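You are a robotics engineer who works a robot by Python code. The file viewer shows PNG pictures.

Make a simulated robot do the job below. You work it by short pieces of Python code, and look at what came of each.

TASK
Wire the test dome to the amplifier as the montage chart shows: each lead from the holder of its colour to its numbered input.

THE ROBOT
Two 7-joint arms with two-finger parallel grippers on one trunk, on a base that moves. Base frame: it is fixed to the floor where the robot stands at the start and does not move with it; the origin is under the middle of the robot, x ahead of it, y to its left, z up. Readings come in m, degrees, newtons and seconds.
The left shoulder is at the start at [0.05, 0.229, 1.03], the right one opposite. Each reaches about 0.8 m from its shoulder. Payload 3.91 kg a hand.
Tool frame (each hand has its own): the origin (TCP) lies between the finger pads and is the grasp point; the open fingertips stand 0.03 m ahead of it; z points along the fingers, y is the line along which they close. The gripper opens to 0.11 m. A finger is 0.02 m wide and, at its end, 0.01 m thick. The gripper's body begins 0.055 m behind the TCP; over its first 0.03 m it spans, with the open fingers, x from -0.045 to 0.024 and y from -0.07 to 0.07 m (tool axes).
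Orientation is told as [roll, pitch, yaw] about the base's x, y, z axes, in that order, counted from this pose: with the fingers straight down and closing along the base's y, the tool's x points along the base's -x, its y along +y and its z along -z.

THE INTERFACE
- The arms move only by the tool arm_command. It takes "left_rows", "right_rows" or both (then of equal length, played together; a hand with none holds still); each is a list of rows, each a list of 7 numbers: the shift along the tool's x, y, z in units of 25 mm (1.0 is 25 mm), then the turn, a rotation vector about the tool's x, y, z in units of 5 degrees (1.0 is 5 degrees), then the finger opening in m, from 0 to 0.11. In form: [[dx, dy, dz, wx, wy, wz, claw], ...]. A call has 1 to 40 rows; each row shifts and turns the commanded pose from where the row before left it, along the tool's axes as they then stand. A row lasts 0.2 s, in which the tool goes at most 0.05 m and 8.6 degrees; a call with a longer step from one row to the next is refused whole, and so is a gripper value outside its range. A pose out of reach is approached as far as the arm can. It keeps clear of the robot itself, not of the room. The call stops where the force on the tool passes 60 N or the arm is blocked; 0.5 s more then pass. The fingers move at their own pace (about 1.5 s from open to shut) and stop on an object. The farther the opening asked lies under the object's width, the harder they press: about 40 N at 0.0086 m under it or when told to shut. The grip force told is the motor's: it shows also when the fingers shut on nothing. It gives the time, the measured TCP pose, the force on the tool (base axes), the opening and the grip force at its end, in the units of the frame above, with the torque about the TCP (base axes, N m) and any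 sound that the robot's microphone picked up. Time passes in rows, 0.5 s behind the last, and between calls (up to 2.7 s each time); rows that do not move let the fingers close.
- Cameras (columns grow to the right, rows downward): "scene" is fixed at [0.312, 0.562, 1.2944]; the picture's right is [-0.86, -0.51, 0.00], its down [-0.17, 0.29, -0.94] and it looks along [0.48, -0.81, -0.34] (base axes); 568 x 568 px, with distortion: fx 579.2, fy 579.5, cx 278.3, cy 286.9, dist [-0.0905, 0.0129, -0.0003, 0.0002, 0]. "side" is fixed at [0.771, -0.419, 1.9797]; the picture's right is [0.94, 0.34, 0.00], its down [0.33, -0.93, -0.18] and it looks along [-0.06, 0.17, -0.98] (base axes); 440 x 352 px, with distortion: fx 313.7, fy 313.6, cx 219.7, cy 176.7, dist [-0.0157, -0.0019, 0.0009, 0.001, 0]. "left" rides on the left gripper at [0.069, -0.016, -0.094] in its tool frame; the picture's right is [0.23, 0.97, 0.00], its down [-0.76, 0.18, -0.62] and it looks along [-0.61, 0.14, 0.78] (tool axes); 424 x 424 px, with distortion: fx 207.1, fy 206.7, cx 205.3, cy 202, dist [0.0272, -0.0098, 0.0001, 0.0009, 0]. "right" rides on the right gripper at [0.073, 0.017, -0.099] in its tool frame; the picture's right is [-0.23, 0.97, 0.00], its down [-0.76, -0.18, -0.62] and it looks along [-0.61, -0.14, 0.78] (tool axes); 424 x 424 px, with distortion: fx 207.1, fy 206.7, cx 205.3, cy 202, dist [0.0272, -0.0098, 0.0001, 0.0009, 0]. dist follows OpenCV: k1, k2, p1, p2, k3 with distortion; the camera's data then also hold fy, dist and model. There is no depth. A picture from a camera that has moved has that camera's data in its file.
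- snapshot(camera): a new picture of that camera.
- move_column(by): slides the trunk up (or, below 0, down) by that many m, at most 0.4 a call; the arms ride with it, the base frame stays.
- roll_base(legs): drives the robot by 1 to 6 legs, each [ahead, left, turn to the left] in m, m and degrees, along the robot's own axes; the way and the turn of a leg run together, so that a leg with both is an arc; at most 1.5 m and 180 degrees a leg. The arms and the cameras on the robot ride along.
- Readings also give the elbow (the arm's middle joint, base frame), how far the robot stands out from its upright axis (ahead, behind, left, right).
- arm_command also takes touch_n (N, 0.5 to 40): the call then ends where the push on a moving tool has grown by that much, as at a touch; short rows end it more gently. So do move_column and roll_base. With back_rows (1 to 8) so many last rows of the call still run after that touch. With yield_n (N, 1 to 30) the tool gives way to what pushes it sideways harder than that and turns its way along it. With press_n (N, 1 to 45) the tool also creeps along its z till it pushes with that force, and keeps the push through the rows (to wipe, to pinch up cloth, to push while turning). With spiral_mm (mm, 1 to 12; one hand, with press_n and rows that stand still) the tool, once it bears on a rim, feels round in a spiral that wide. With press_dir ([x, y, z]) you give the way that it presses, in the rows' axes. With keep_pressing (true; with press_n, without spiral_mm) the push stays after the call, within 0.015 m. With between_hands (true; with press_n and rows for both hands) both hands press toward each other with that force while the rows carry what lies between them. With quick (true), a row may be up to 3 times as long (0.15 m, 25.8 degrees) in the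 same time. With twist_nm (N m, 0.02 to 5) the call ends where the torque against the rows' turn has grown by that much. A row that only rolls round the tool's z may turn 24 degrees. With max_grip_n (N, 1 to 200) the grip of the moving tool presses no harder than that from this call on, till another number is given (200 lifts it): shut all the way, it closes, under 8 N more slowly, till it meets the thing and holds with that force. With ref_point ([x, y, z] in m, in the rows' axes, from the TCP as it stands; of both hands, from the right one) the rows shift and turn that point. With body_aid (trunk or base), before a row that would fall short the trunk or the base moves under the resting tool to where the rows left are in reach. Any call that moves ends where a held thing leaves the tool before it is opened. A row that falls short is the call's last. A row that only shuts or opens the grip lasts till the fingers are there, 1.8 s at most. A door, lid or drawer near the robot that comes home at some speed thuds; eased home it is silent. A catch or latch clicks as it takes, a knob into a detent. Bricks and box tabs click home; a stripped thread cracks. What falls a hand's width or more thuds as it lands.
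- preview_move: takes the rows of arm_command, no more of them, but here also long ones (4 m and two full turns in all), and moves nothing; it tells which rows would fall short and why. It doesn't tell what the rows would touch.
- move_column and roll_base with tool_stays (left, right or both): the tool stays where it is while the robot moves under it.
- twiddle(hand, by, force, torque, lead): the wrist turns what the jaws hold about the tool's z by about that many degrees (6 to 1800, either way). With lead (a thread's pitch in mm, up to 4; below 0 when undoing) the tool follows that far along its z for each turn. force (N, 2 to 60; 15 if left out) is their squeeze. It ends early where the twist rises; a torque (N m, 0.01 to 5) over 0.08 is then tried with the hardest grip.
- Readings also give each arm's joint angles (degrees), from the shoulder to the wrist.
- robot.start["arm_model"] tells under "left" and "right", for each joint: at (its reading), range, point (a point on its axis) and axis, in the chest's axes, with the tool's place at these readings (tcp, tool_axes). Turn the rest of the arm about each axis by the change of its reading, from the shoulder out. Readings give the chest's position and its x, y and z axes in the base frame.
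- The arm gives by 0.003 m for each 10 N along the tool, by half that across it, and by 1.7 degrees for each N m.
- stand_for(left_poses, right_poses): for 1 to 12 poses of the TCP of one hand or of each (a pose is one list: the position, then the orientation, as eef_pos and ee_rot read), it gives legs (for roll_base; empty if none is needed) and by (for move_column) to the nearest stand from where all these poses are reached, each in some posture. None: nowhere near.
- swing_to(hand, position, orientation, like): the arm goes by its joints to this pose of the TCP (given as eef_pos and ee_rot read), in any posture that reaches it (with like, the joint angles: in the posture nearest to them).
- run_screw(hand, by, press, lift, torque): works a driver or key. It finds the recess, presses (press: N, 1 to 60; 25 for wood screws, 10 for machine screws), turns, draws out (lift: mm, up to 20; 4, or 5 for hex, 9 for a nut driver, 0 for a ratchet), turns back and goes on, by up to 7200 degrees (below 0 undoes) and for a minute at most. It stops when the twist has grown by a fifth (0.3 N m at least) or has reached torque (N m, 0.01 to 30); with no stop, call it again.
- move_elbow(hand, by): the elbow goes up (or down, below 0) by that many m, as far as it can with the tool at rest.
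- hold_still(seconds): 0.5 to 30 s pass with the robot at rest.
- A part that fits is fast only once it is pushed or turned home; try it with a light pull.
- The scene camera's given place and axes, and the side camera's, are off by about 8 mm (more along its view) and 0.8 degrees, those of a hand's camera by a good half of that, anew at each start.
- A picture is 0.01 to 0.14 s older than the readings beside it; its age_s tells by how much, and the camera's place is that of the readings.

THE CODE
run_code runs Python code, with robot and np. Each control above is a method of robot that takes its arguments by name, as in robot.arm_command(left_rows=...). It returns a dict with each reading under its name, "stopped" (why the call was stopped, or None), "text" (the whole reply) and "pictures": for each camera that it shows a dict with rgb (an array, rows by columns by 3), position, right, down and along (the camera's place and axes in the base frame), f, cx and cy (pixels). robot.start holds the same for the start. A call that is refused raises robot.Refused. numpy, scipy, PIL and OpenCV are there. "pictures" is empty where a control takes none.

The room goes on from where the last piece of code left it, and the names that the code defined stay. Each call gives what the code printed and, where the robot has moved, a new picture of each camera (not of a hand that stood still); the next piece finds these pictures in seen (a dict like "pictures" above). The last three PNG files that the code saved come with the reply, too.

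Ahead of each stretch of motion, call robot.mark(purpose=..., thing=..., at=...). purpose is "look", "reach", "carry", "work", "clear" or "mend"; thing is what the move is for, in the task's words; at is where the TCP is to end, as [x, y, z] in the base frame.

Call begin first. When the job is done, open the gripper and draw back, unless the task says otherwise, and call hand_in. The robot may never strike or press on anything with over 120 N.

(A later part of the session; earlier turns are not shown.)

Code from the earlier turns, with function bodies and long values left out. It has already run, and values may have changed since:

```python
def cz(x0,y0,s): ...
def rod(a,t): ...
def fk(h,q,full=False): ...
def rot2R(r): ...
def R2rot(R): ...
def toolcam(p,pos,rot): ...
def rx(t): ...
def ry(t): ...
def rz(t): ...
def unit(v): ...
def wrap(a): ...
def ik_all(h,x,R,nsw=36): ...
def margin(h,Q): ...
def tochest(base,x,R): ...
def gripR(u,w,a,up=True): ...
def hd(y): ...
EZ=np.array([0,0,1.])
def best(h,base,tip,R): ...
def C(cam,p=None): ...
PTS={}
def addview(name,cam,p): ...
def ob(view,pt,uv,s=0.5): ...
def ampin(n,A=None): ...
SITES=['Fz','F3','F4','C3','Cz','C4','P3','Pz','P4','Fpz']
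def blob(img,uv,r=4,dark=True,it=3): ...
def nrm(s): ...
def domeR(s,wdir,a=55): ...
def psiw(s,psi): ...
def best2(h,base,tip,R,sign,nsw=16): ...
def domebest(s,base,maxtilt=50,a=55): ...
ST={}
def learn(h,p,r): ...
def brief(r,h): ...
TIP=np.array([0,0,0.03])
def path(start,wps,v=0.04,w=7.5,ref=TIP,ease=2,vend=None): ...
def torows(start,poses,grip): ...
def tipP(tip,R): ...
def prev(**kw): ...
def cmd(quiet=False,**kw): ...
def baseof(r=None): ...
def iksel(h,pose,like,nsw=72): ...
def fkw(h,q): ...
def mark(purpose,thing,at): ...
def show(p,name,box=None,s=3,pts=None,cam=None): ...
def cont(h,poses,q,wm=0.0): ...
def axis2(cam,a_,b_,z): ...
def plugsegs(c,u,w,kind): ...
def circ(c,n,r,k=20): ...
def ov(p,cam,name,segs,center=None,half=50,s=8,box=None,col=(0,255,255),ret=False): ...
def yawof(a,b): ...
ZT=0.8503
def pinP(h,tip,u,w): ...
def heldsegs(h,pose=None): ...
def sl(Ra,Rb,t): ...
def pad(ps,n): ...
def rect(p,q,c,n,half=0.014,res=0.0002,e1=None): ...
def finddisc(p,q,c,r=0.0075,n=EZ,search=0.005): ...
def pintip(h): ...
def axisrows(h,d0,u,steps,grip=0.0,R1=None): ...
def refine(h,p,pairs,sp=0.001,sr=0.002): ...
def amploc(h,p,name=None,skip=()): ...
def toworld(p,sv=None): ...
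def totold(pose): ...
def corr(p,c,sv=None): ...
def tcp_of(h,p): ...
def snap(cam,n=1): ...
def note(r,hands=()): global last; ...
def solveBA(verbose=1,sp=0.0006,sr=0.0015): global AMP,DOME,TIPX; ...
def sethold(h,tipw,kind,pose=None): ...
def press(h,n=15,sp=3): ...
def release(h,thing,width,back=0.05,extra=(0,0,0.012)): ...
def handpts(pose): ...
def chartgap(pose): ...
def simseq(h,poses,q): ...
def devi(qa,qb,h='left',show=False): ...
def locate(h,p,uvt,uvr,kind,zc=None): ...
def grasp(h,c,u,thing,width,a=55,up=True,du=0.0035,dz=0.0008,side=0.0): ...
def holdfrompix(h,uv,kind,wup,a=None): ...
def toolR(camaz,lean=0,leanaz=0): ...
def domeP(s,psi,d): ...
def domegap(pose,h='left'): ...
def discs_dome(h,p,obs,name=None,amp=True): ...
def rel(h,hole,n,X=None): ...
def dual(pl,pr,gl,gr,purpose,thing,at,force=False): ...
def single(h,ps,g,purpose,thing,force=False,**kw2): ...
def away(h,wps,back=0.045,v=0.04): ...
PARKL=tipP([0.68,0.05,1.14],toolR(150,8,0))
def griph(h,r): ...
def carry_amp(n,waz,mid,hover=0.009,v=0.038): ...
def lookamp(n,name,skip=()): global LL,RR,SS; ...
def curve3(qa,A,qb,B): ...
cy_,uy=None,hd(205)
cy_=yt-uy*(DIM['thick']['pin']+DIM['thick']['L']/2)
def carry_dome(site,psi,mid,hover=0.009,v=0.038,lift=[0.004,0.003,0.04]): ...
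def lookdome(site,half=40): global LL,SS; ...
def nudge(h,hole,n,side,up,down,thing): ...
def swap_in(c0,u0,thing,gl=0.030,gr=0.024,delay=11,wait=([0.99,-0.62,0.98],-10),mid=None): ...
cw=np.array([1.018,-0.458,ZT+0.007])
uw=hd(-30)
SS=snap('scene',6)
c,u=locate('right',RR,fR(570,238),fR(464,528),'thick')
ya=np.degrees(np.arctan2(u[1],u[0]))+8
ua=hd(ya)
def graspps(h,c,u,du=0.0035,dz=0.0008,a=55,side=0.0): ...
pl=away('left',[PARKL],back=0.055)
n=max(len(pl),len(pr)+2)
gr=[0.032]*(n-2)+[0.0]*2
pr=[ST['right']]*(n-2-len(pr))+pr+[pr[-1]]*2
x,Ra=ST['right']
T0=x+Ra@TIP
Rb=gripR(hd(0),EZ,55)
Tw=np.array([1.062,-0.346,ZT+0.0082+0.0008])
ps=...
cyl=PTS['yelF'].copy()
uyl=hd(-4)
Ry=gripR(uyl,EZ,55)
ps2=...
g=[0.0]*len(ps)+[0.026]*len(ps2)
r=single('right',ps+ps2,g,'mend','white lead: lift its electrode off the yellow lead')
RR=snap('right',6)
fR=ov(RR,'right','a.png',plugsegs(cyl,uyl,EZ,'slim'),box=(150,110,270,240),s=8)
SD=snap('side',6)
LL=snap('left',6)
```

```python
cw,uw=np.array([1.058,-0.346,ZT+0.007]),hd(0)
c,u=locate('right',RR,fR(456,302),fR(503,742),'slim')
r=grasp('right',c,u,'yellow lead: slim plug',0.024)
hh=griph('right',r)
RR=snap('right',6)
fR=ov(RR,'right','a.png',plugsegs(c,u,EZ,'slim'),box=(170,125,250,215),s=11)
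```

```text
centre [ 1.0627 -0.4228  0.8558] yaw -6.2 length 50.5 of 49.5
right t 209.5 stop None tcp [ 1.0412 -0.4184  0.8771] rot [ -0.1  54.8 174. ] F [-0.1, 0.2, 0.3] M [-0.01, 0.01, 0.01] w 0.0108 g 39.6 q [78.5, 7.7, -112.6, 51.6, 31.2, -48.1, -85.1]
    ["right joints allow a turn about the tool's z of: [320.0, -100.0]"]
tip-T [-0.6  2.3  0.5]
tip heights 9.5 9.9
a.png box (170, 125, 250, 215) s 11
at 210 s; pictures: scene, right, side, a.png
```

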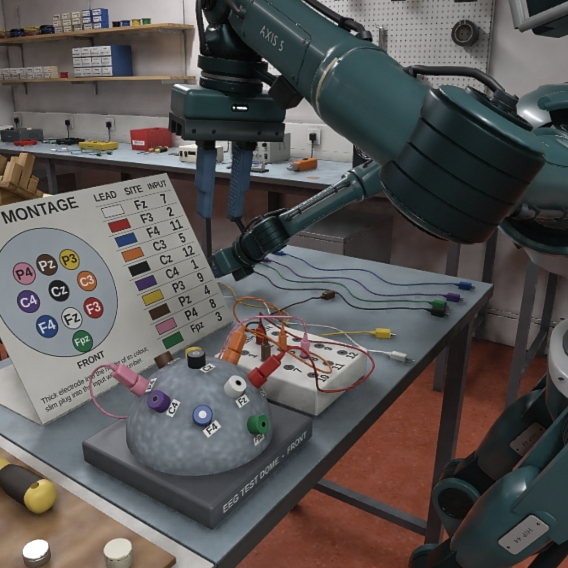

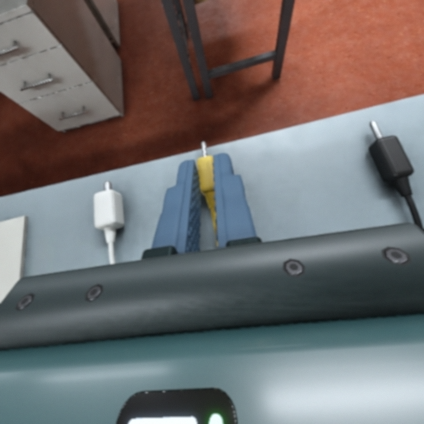

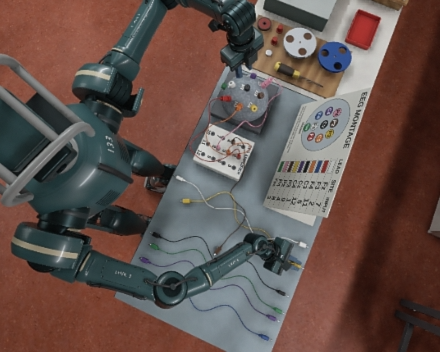

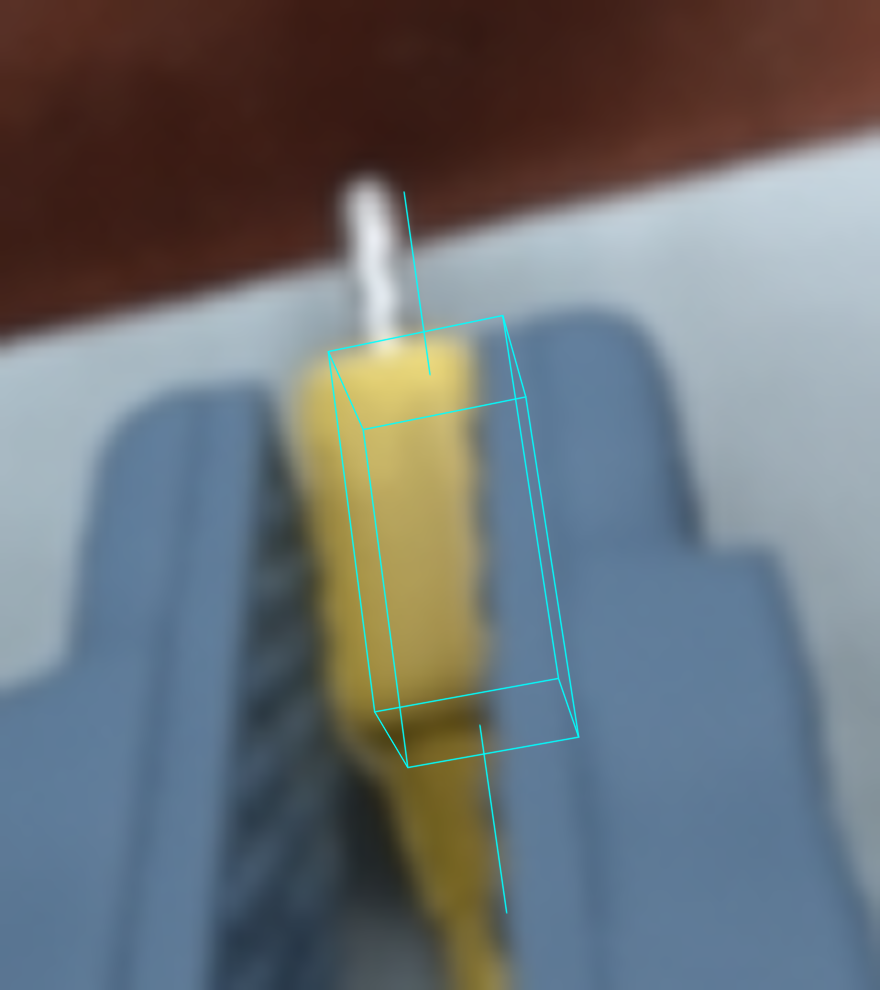

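```python
holdfrompix('right',fR(366,182),'slim',-0.0037)
Pe=pinP('right',ampin(9)+[0,0,0.009],-EZ,hd(-138));x,Ra=ST['right'];T0=x+Ra@TIP;Rb=Pe[1]
wr=[tipP(T0+[-0.012,-0.022,0.03],sl(Ra,Rb,0.02)),tipP([1.0,-0.485,0.96],sl(Ra,Rb,0.16)),tipP([0.93,-0.42,1.06],sl(Ra,Rb,0.35)),tipP([0.84,-0.345,1.115],sl(Ra,Rb,0.52))]
ps=path(ST['right'],wr,v=0.034,w=7.5)
r=single('right',ps,0.0,'carry','yellow lead: slim plug to input 9')
RR=snap('right',6);show(RR,'a.png',box=(120,0,424,250),s=3)
LL=snap('left',6);show(LL,'b.png',box=(0,60,160,240),s=5)
SS=snap('scene',6);show(SS,'c.png',box=(180,150,440,420),s=4)
```

```text
hold tip [10.8 -0.  51.7] along 23.9 up -3.7 u [ 0.5765 -0.      0.8171]
rows 14 chart 0.094
preview: every row is in reach
right t 212.7 stop None tcp [ 0.8247 -0.3425  1.1395] rot [-30.3   6.3 100.9] F [-0.2, 0.1, 0.5] M [0.0, 0.0, 0.02] w 0.0106 g 39.7 q [101.8, 15.6, -81.7, 96.3, 71.6, -97.1, -19.8]
    ["right joints allow a turn about the tool's z of: [200.0, -150.0]"]
at 213 s; pictures: scene, right, side, a.png, b.png, c.png
```

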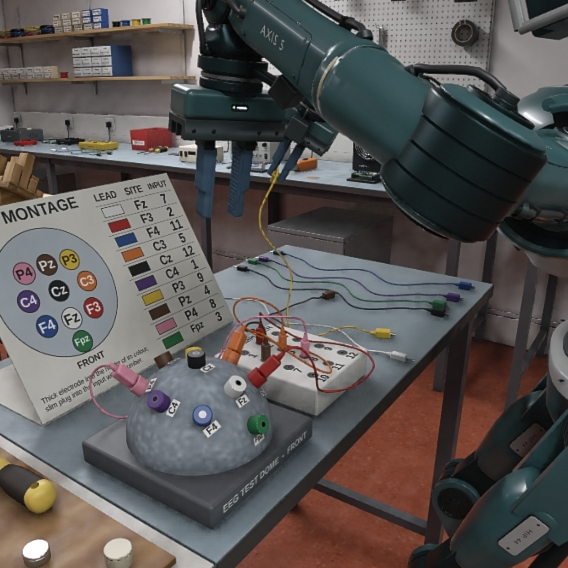

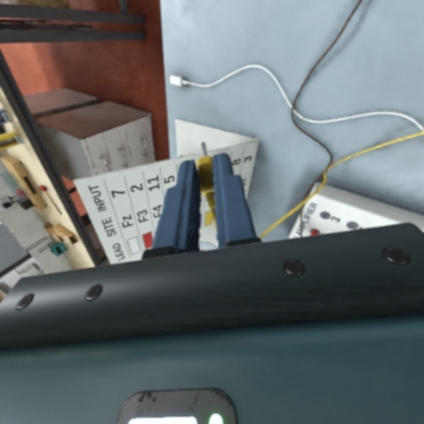

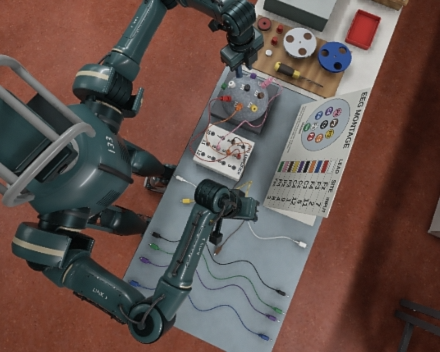

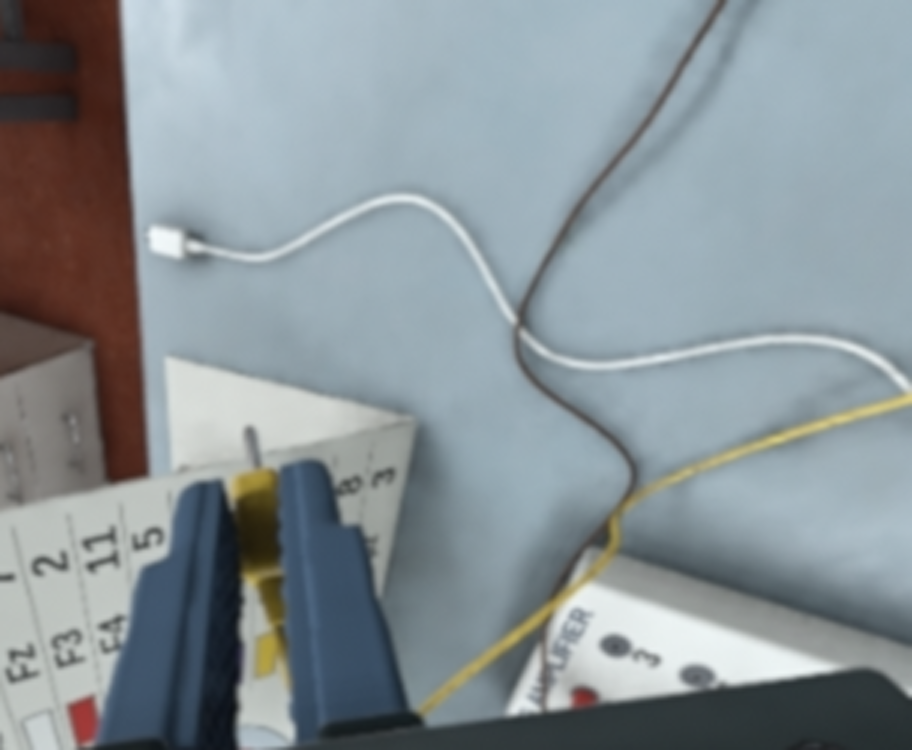

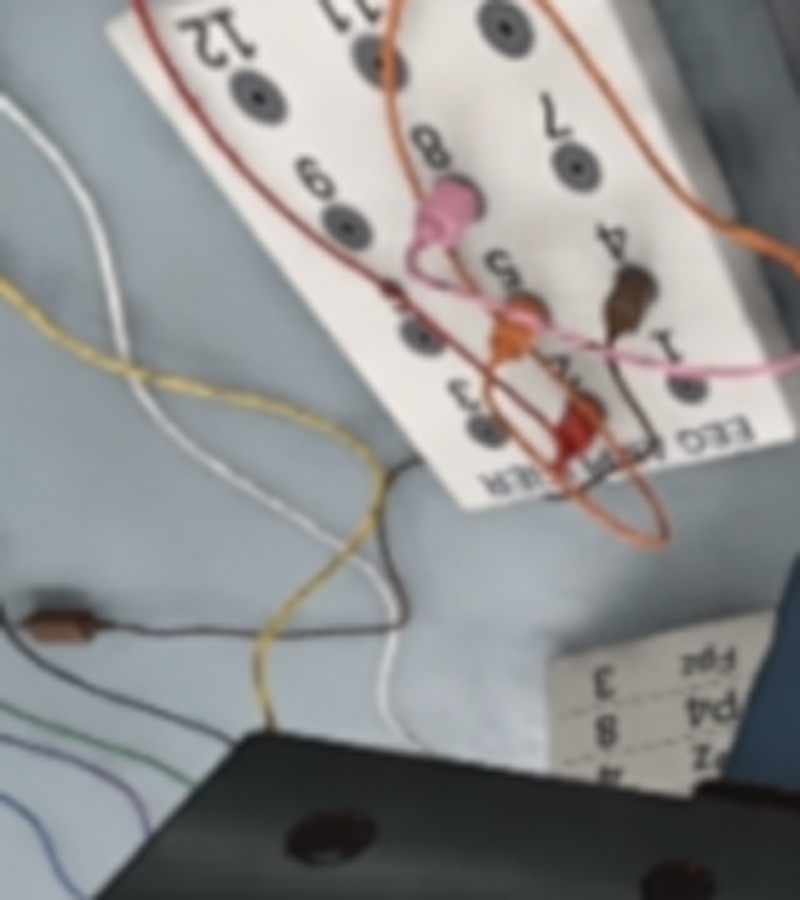

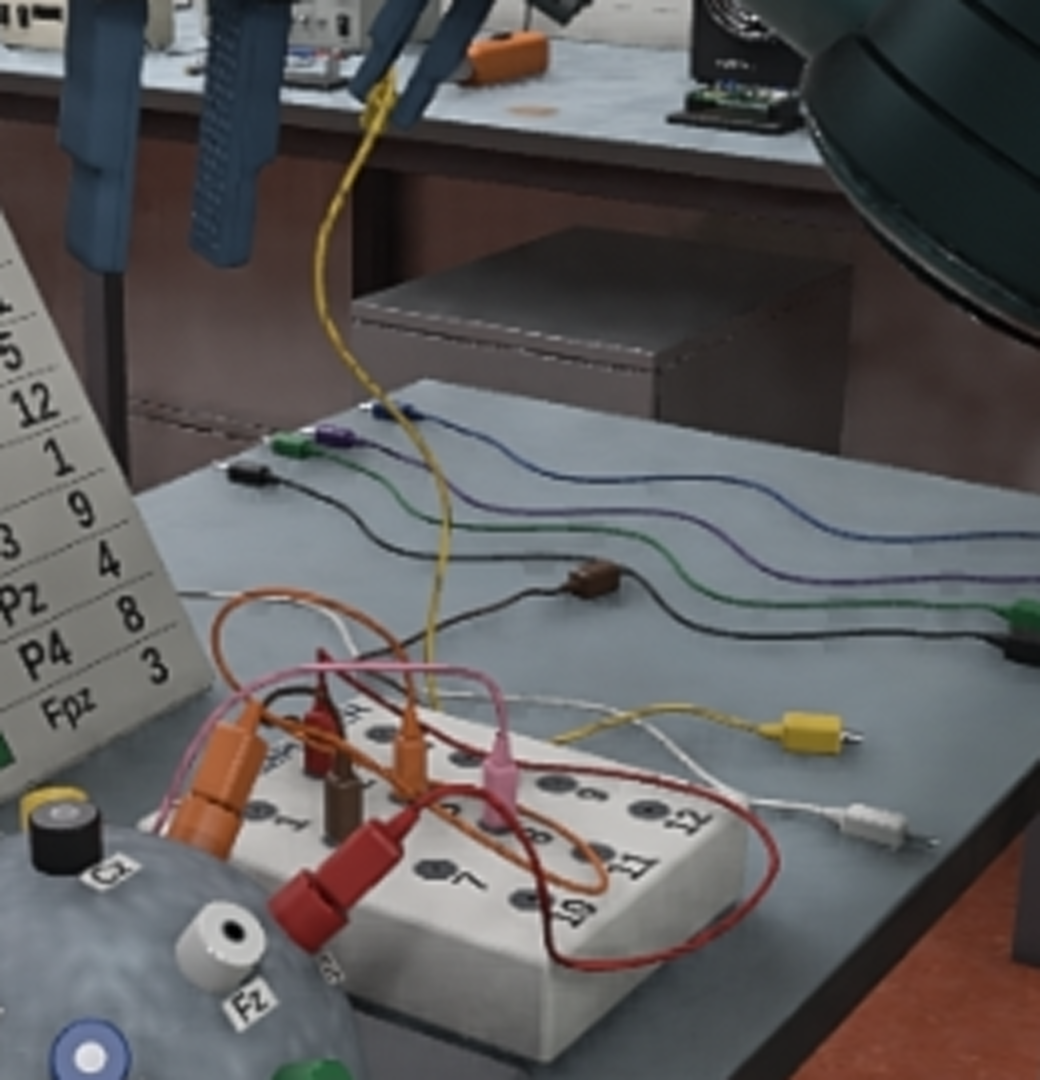

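```python
wr=[tipP([0.72,-0.25,1.06],sl(Ra,Rb,0.88)),pinP('right',ampin(9)+0.002*hd(-138)+[0,0,0.06],-EZ,hd(-138)),pinP('right',ampin(9)+[0,0,0.011],-EZ,hd(-138))]
ps=path(ST['right'],wr,v=0.034,w=7.5)
r=single('right',ps,0.0,'carry','yellow lead: slim plug to input 9')
p2,fR,fS,fL=lookamp(9,None)
```

```text
rows 15 chart 0.173
preview: every row is in reach
right t 216.5 stop None tcp [ 0.6423 -0.1867  0.951 ] rot [ -0.1 -35.4  42.2] F [0.2, 0.9, 0.0] M [0.01, -0.03, 0.0] w 0.0106 g 40.5 q [73.3, -3.4, -92.5, 109.8, 39.5, -85.1, 75.6]
    ["right joints allow a turn about the tool's z of: [140.0, -200.0]"]
discs [6, 7, 10, 12] corr mm [-0.2  1.6  0.4] [-0.05 -0.02 -0.02] rms 0.07
side 0.5 up(w) 1.9 height 8.5, tilt 0.3
a.png box (130, 70, 290, 230) s 6
b.png box (274, 288, 364, 378) s 11
c.png box (0, 20, 200, 210) s 5
at 217 s; pictures: scene, right, side, a.png, b.png, c.png
```

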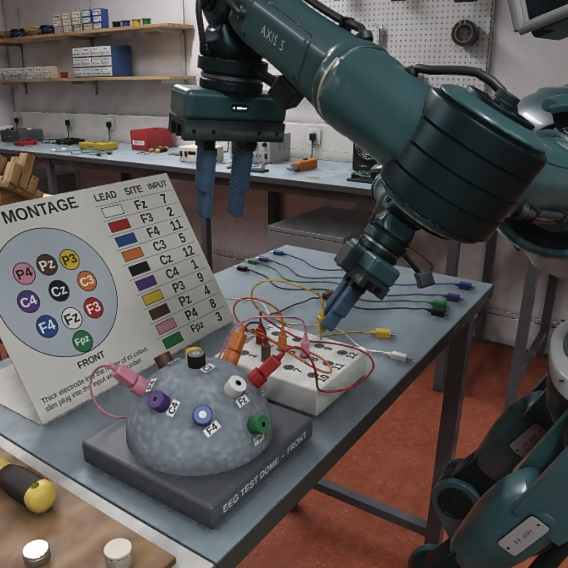

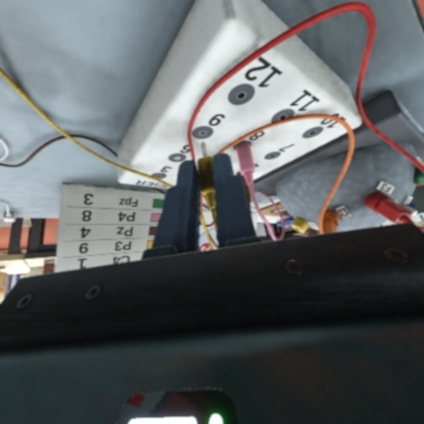

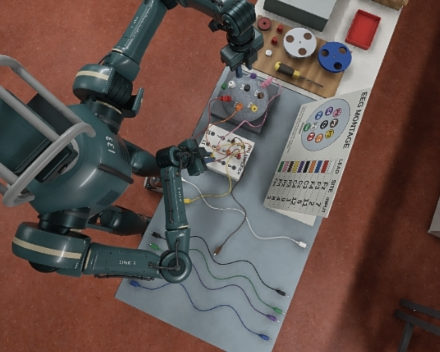

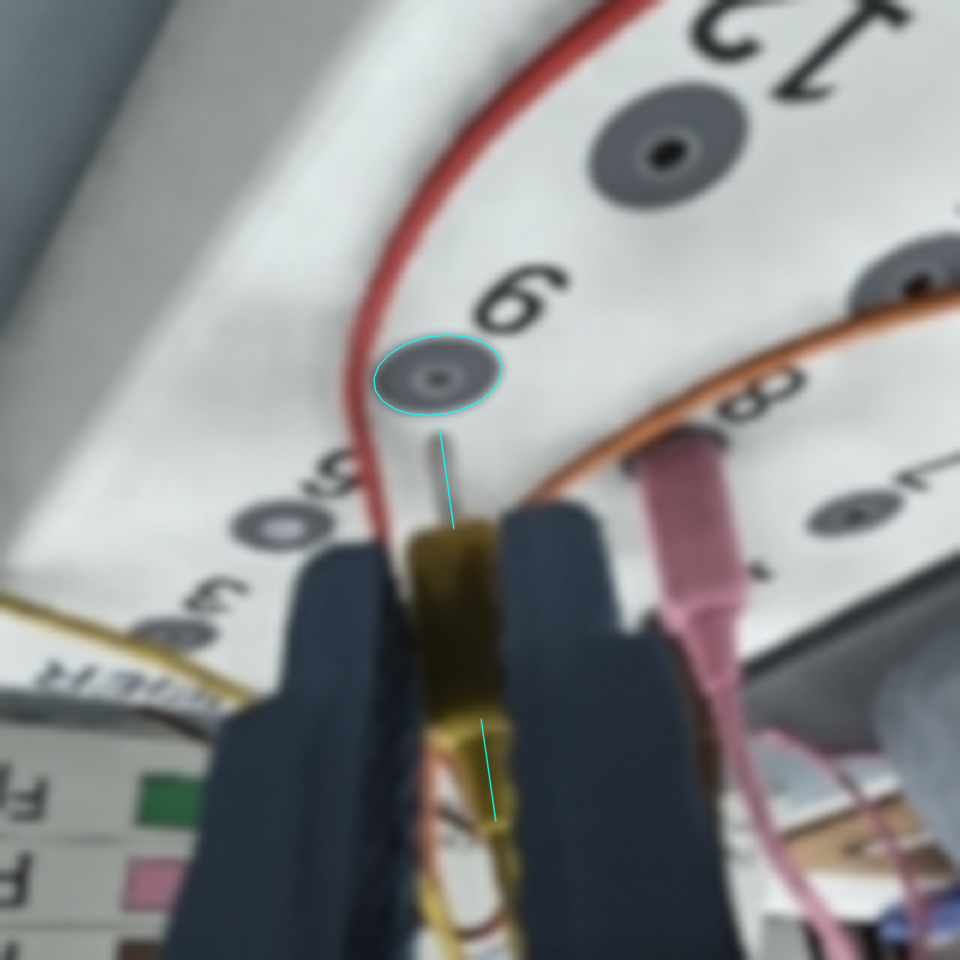

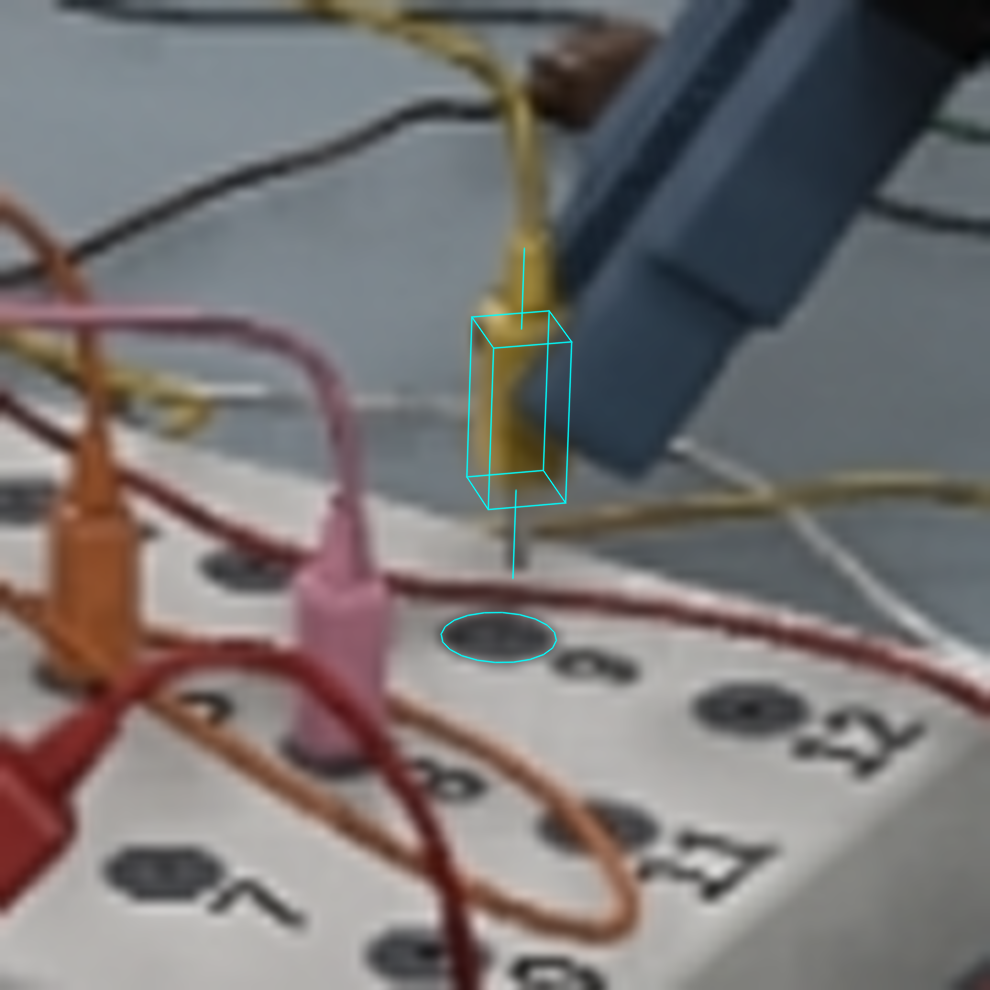

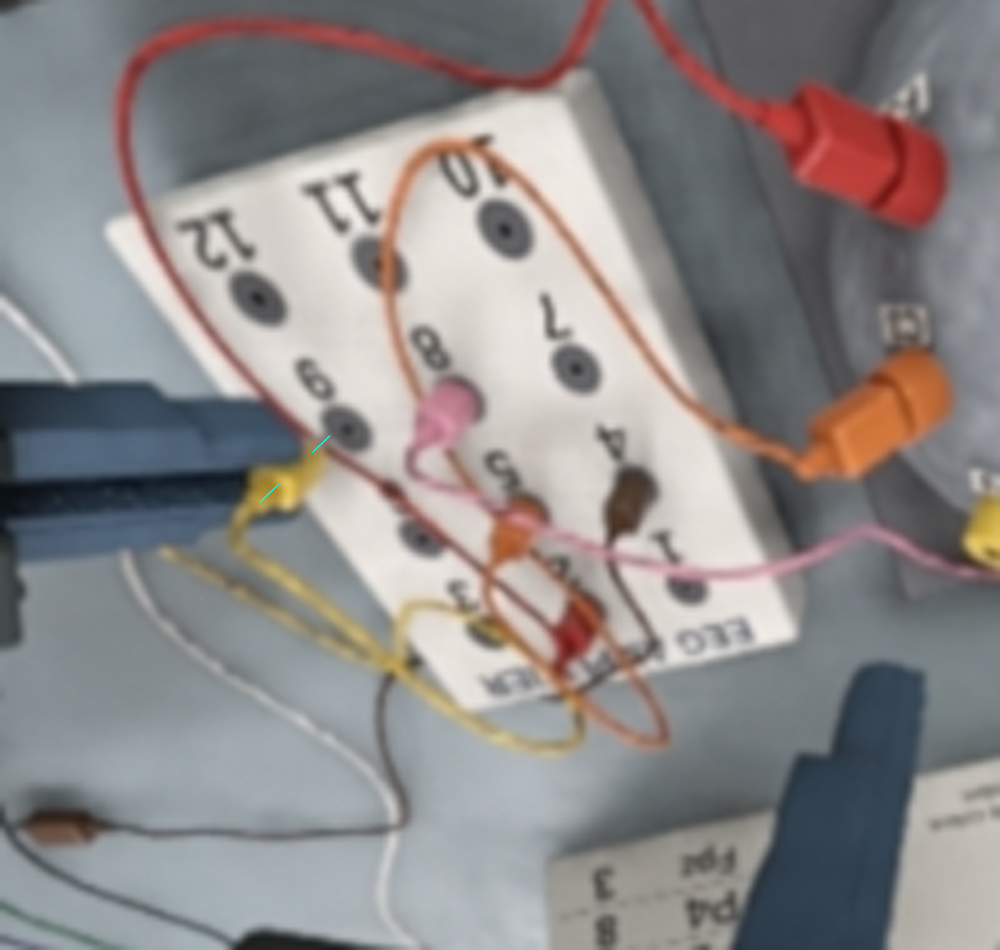

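```python
r=nudge('right',ampin(9),EZ,-0.5,-2.1,2.0,'yellow lead: slim plug into input 9')
r=press('right',15,3)
print(rel('right',ampin(9),EZ))
SS=snap('scene',8)
fS=ov(SS,'scene','c.png',plugsegs(cy_,uy,EZ,'thick'),box=(340,315,420,370),s=12)
```

```text
right t 217.1 stop None tcp [ 0.6444 -0.1842  0.9506] rot [ -0.1 -35.4  42.4] F [0.0, 0.2, 0.3] M [0.01, 0.0, 0.02] w 0.0106 g 39.9 q [73.1, -3.6, -92.7, 109.0, 39.4, -84.7, 75.3]
    ["right joints allow a turn about the tool's z of: [140.0, -200.0]"]
side -0.6 up(w) -0.5 height 6.6, tilt 0.2
right t 221.7 stop stopped in row 2 (right hand): it sank and bears again, or is held from two sides; the commanded pose is now the measured one tcp [ 0.6432 -0.1862  0.9287] rot [ -0.5 -37.4  42.2] F [-0.9, -0.5, 3.0] M [-0.04, 0.08, 0.01] w 0.0108 g 40.2 q [70.6, -3.2, -95.9, 108.9, 33.7, -83.2, 77.2]
    ["right joints allow a turn about the tool's z of: [130.0, -170.0]", 'the right tool went since the first touch: [-0.0011, -0.0006, -0.0058]', 'heard: snap', 'stopped in row 2 (right hand): it sank and bears again, or is held from two sides; the commanded pose is now the measured one']
side 0.4 up(w) 0.0 height -14.6, tilt 2.3
c.png box (340, 315, 420, 370) s 12
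at 222 s; pictures: scene, right, side, c.png
```

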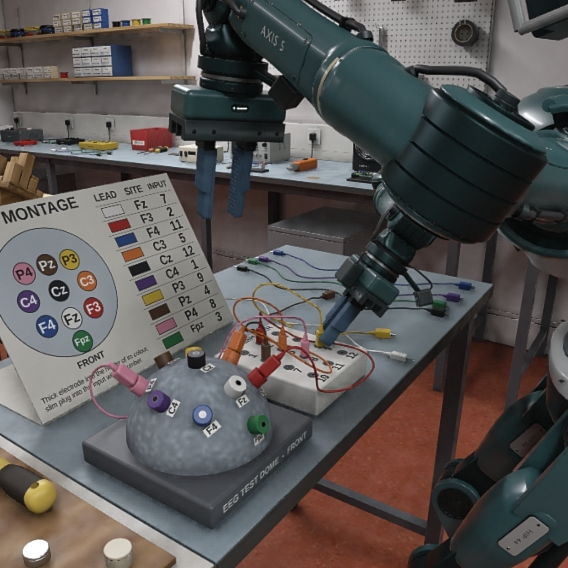

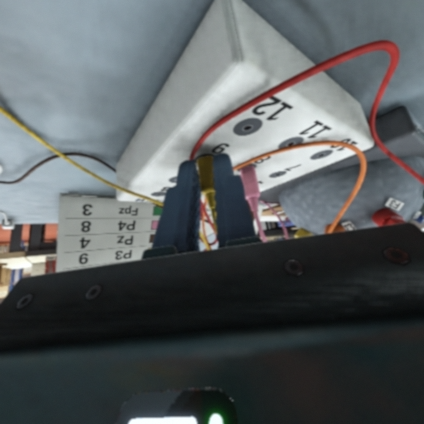

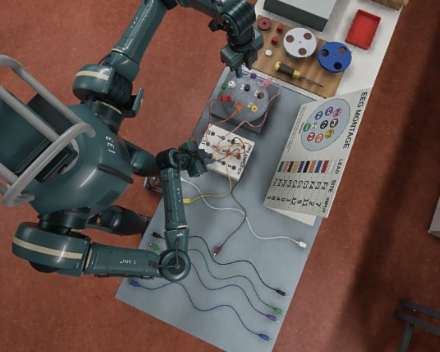

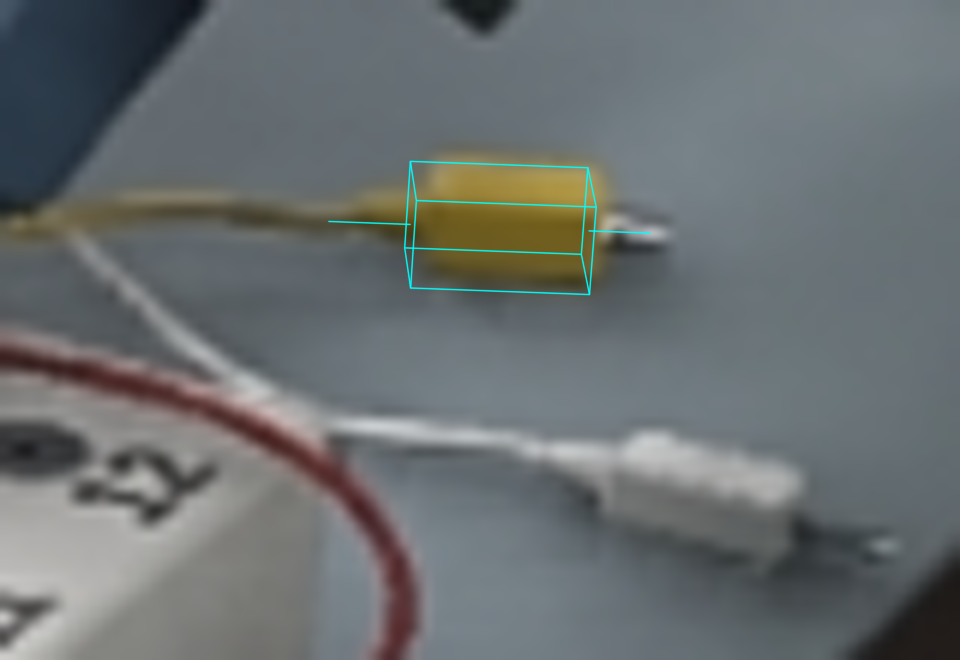

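```python
qr=np.array(r['right_joint angles']);ql=np.array(r['left_joint angles'])
for j in robot.start['arm_model']['right']['joints'] if 'joints' in robot.start['arm_model']['right'] else []: print(j['range'],end=' ')
cws=np.array([0.566,-0.272,ZT+0.0055])
for yw in (165,175,185):
    Rr=gripR(hd(yw),EZ,55);Rr0=ST['right'][1]
    pr=away('right',[tipP([0.625,-0.33,1.01],sl(Rr0,Rr,0.35)),tipP([0.62,-0.60,1.0],Rr)],v=0.042)
    p2_=path(pr[-1],[tipP(cws+[0.02,-0.03,0.08],Rr),tipP(cws+[0,0,0.004],Rr)])
    a=simseq('right',pr[::2]+[pr[-1]],qr);b=simseq('right',p2_[::2]+[p2_[-1]],a[1]) if a[1] is not None else None
    print(yw,a,b)
print(PTS['blackN'],PTS['greenN'],PTS['purpN'],PTS['blueN'])
```

```text
165 (15, array([ 110.,   58., -126.,  104.,  143., -100.,   56.]), 25) (17, array([  77.,    7., -111.,   82.,  139.,  -69.,   76.]), 13)
175 (13, array([ 111.,   52., -128.,  103.,  141., -102.,   50.]), 23) (15, array([  79.,    1., -113.,   75.,  141.,  -78.,   69.]), 14)
185 (11, array([ 116.,   44., -136.,  103.,  142., -101.,   41.]), 27) (14, array([  74.,   -4., -106.,   68.,  133.,  -89.,   66.]), 12)
[ 0.5618 -0.4914  0.8581] [ 0.5712 -0.5303  0.8587] [ 0.5578 -0.585   0.8586] [ 0.552  -0.6684  0.8584]
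at 222 s; pictures: none, as the robot has not moved
```

```python
c0=np.array([0.6205,-0.342,ZT+0.007]);u0=hd(198)
Rb=gripR(u0,EZ,55);Ra=ST['left'][1]
Rr=gripR(hd(170),EZ,55);Rr0=ST['right'][1]
pr=away('right',[tipP([0.615,-0.35,1.01],sl(Rr0,Rr,0.3)),tipP([0.60,-0.62,1.0],Rr)],v=0.042)
H=c0-0.01*u0+[0,0,0.034]
wl=[tipP([0.665,-0.16,1.11],sl(Ra,Rb,0.5)),tipP(H-0.02*u0+[0,0.012,0.09],sl(Ra,Rb,0.95)),tipP(H,Rb)]
pl=[ST['left']]*8+path(ST['left'],wl,v=0.04)
r=dual(pl,pr,0.028,0.024,'reach','yellow lead: thick electrode',pl[-1][0])
LL=snap('left',6)
fL=ov(LL,'left','a.png',plugsegs(c0,hd(205),EZ,'thick'),box=(150,120,270,240),s=8)
SS=snap('scene',4);show(SS,'b.png',box=(200,250,440,430),s=5)
```

```text
rows 24 18 hand gap 0.206 chart 0.13
preview: every row is in reach
left t 227.1 stop None tcp [ 0.6525 -0.3303  0.9089] rot [ 0.  55.1 18. ] F [0.6, -0.5, 0.0] M [0.01, 0.0, 0.01] w 0.0275 g 0.0 q [83.3, 15.8, -110.4, 79.6, 141.1, -85.6, 64.8]
    ["left joints allow a turn about the tool's z of: [250.0, -120.0]", "right joints allow a turn about the tool's z of: [110.0, -240.0]"]
right t 227.1 stop None tcp [ 0.6219 -0.6225  1.0176] rot [ -0.2  54.8 -10.1] F [-0.1, 0.2, 1.2] M [0.0, 0.01, 0.03] w 0.0238 g 0.0 q [72.0, 64.5, -77.4, 108.1, 131.3, -115.4, 68.9]
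    ["left joints allow a turn about the tool's z of: [250.0, -120.0]", "right joints allow a turn about the tool's z of: [110.0, -240.0]"]
a.png box (150, 120, 270, 240) s 8
at 227 s; pictures: scene, right, left, side, a.png, b.png
```

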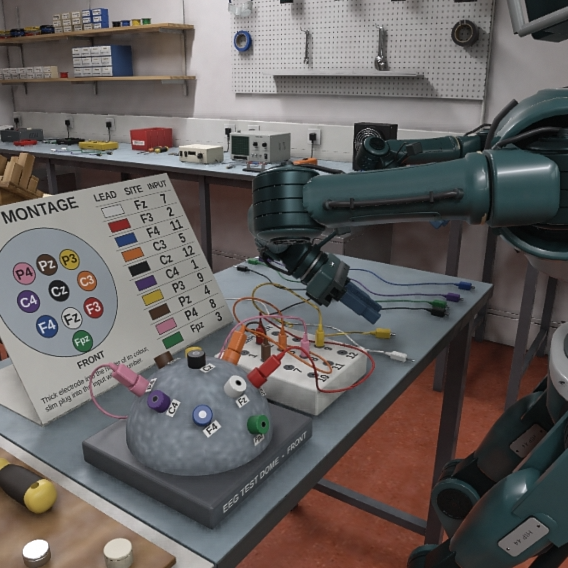

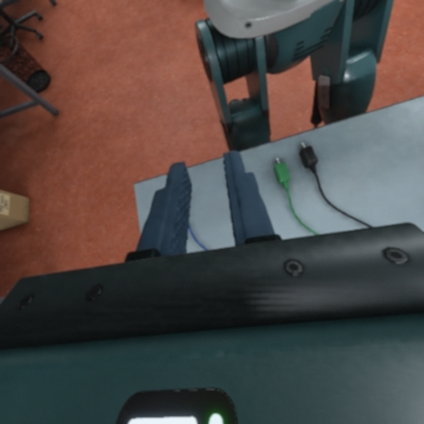

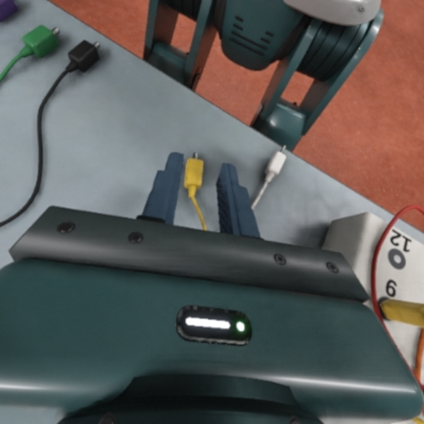

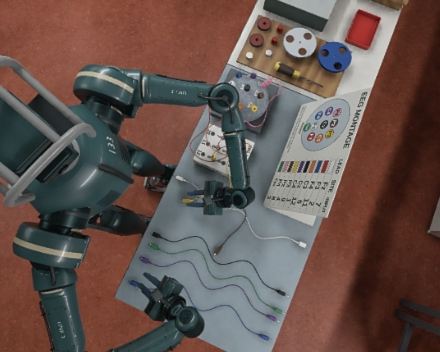

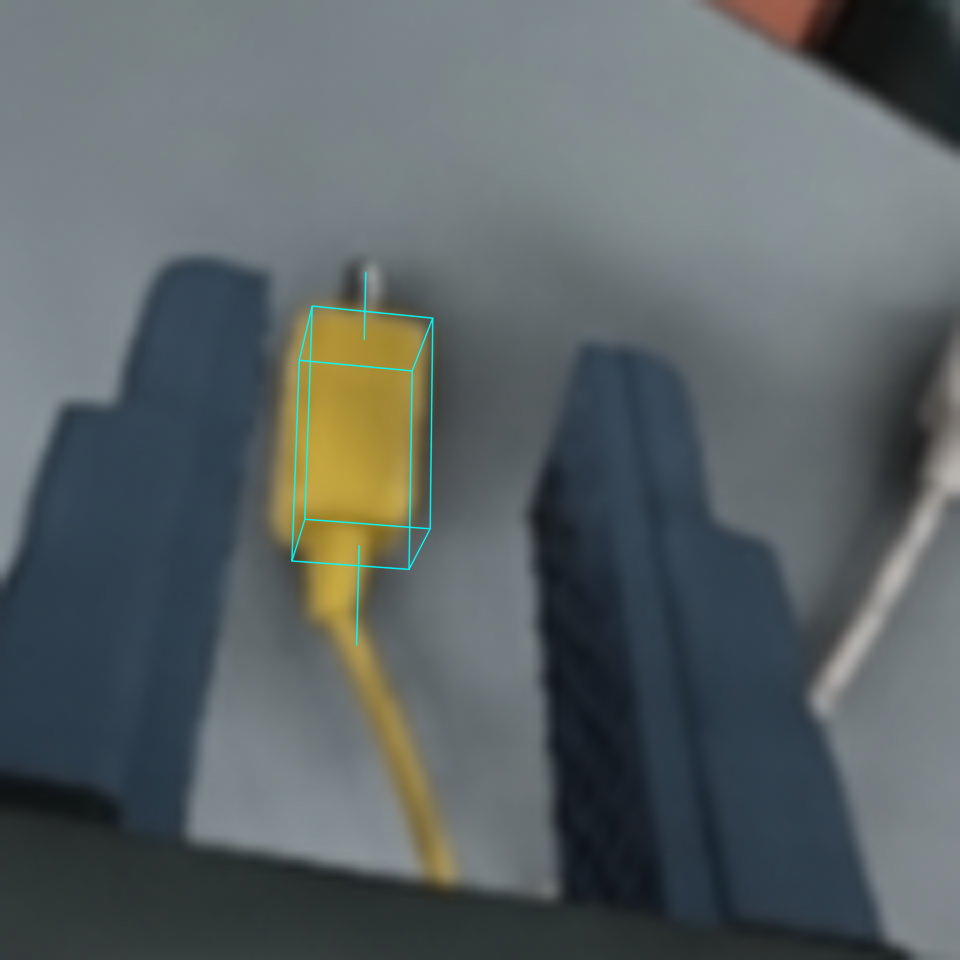

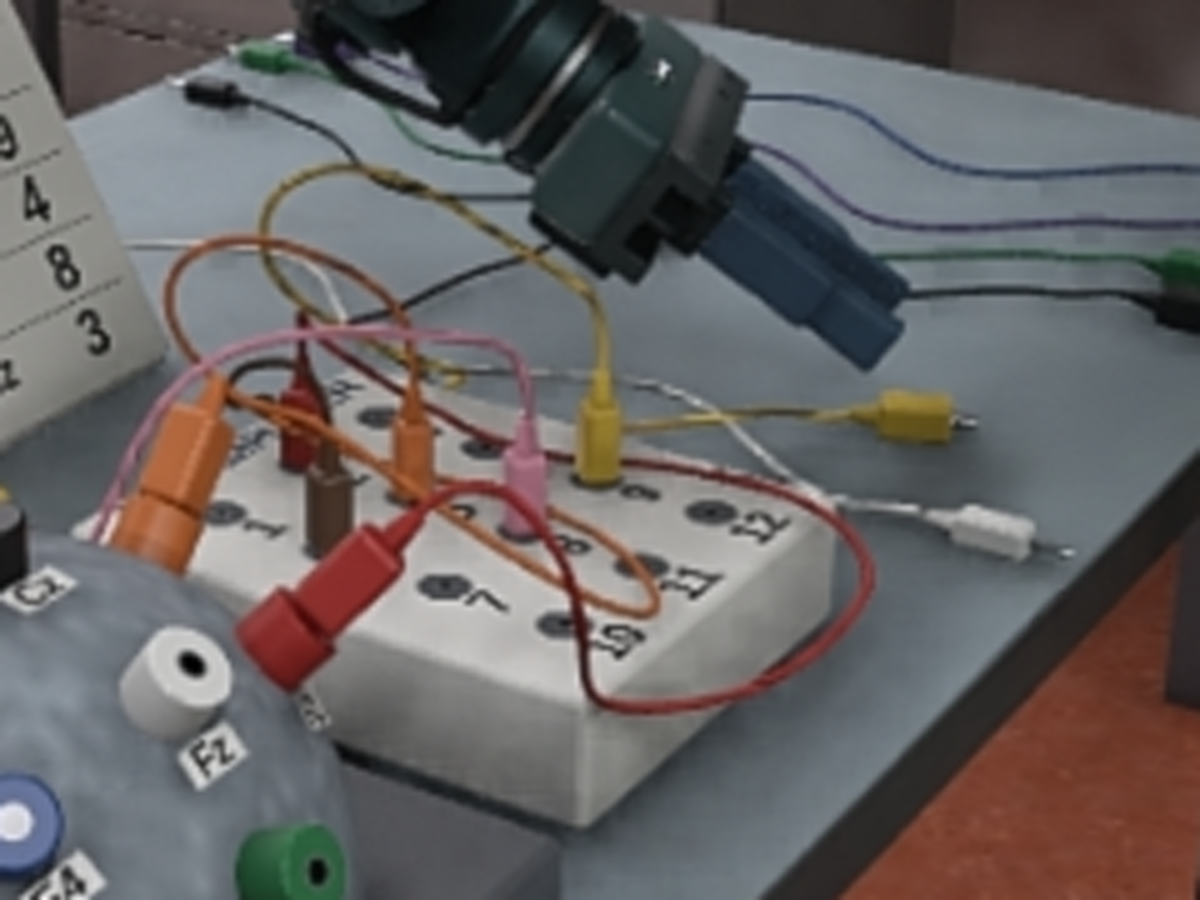

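```python
c,u=locate('left',LL,fL(368,260),fL(332,620),'thick')
r=grasp('left',c,u,'yellow lead: thick electrode',0.028)
hh=griph('left',r)
LL=snap('left',6)
fL=ov(LL,'left','a.png',plugsegs(c,u,EZ,'thick'),box=(165,130,245,220),s=11)
```

```text
centre [ 0.619  -0.344   0.8573] yaw -158.9 length 45.9 of 47.0
left t 229.3 stop None tcp [ 0.6403 -0.3358  0.8769] rot [-0.3 55.2 20.8] F [0.4, 0.3, -0.1] M [-0.01, -0.01, 0.01] w 0.0137 g 40.2 q [79.5, 16.3, -111.2, 80.7, 139.1, -80.4, 65.8]
    ["left joints allow a turn about the tool's z of: [250.0, -120.0]"]
tip-T [1.6 0.5 0.5]
tip heights 9.5 10.9
a.png box (165, 130, 245, 220) s 11
at 229 s; pictures: scene, left, side, a.png
```

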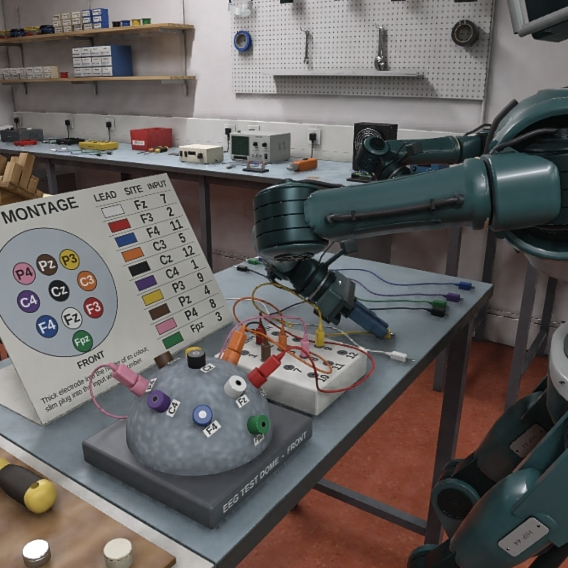

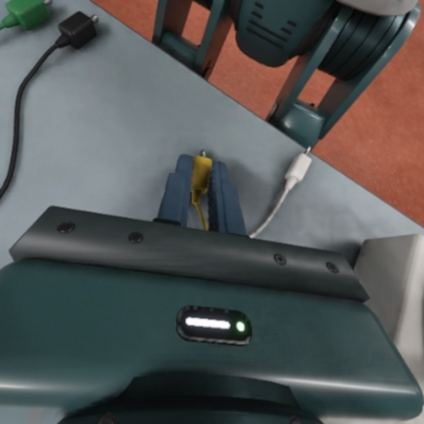

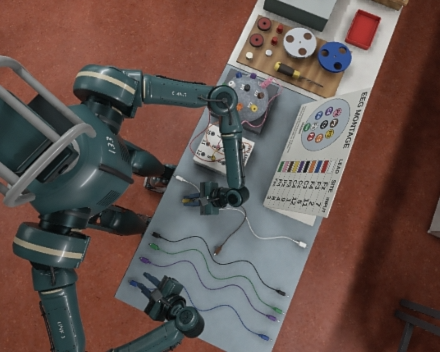

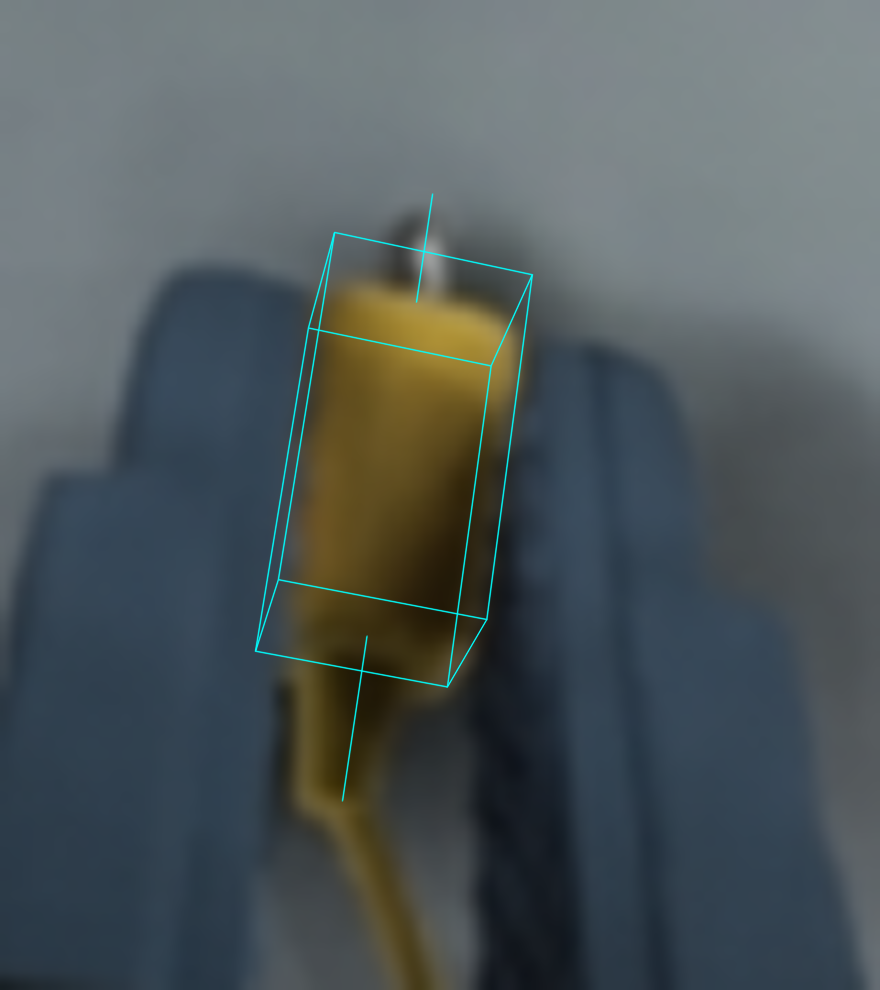

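```python
holdfrompix('left',fL(426,213),'thick',-0.0023)
ql=np.array(r['left_joint angles'])
mid=[([0.66,-0.305,0.99],0.15),([0.73,-0.20,1.075],0.5),([0.775,-0.07,1.075],0.88)]
for psi in (-30,0,20,40,60):
    ps=carry_dome('P3',psi,mid)
    R=ps[-1][1];print(psi,len(ps),simseq('left',ps[::2]+[ps[-1]],ql),'z',R[:,2].round(2),'x',R[:,0].round(2),'chart',round(min(chartgap(p) for p in ps),3))
```

```text
hold tip [ 8.6 -0.2 46.4] along 18.3 up -2.3 u [ 0.5703 -0.      0.8214]
-30 19 (8, array([ 113.,   46., -129.,   76.,  119.,  -94.,  -56.]), 25) z [-0.37 -0.01 -0.93] x [-0.29  0.95  0.1 ] chart 0.129
0 18 (14, array([ 117.,   54., -125.,   95.,  101.,  -86.,  -19.]), 25) z [-0.12  0.14 -0.98] x [-0.65  0.74  0.18] chart 0.129
20 18 (15, array([ 117.,   56., -124.,  105.,   89.,  -86.,    7.]), 21) z [ 0.01  0.28 -0.96] x [-0.84  0.53  0.15] chart 0.129
40 18 (16, array([ 118.,   53., -127.,  111.,   79.,  -88.,   33.]), 19) z [ 0.09  0.45 -0.89] x [-0.96  0.29  0.05] chart 0.129
60 18 (16, array([ 115.,   47., -128.,  113.,   72.,  -95.,   57.]), 19) z [ 0.12  0.61 -0.78] x [-0.99  0.05 -0.11] chart 0.129
at 229 s; pictures: none, as the robot has not moved
```

```python
ps=carry_dome('P3',20,mid,v=0.035)
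r=single('left',ps,0.0,'carry','yellow lead: thick electrode to holder P3')
def lookdome(site,half=32,box=(110,0,300,200)):
    global LL,SS
    LL=snap('left',6);SS=snap('scene',6)
    print(rel('left',PTS[site],nrm(site)))
    segs=[]
    for s in SITES: segs+=circ(PTS[s],nrm(s),0.0035)+circ(PTS[s],nrm(s),0.0103)
    fL=ov(LL,'left','a.png',segs+heldsegs('left')[-2:],box=box,s=5)
    fS=ov(SS,'scene','b.png',heldsegs('left')+circ(PTS[site],nrm(site),0.003),center=PTS[site]+0.015*nrm(site),half=half,s=14)
    return fL,fS
fL,fS=lookdome('P3')
SD=snap('side',6);show(SD,'c.png',box=(170,60,320,270),s=5)
```

```text
rows 19 chart 0.129
preview: every row is in reach
left t 233.6 stop None tcp [0.7482 0.0092 1.0052] rot [ 14.6   8.5 -32.1] F [-0.7, 0.0, -1.2] M [-0.02, 0.0, -0.03] w 0.0137 g 40.2 q [114.8, 57.1, -120.8, 105.5, 86.9, -87.7, 7.4]
    ["left joints allow a turn about the tool's z of: [180.0, -160.0]"]
side 1.3 up(w) 1.5 height 8.0, tilt 0.4
a.png box (110, 0, 300, 200) s 5
b.png box (160, 305, 224, 369) s 14
at 234 s; pictures: scene, left, side, a.png, b.png, c.png
```

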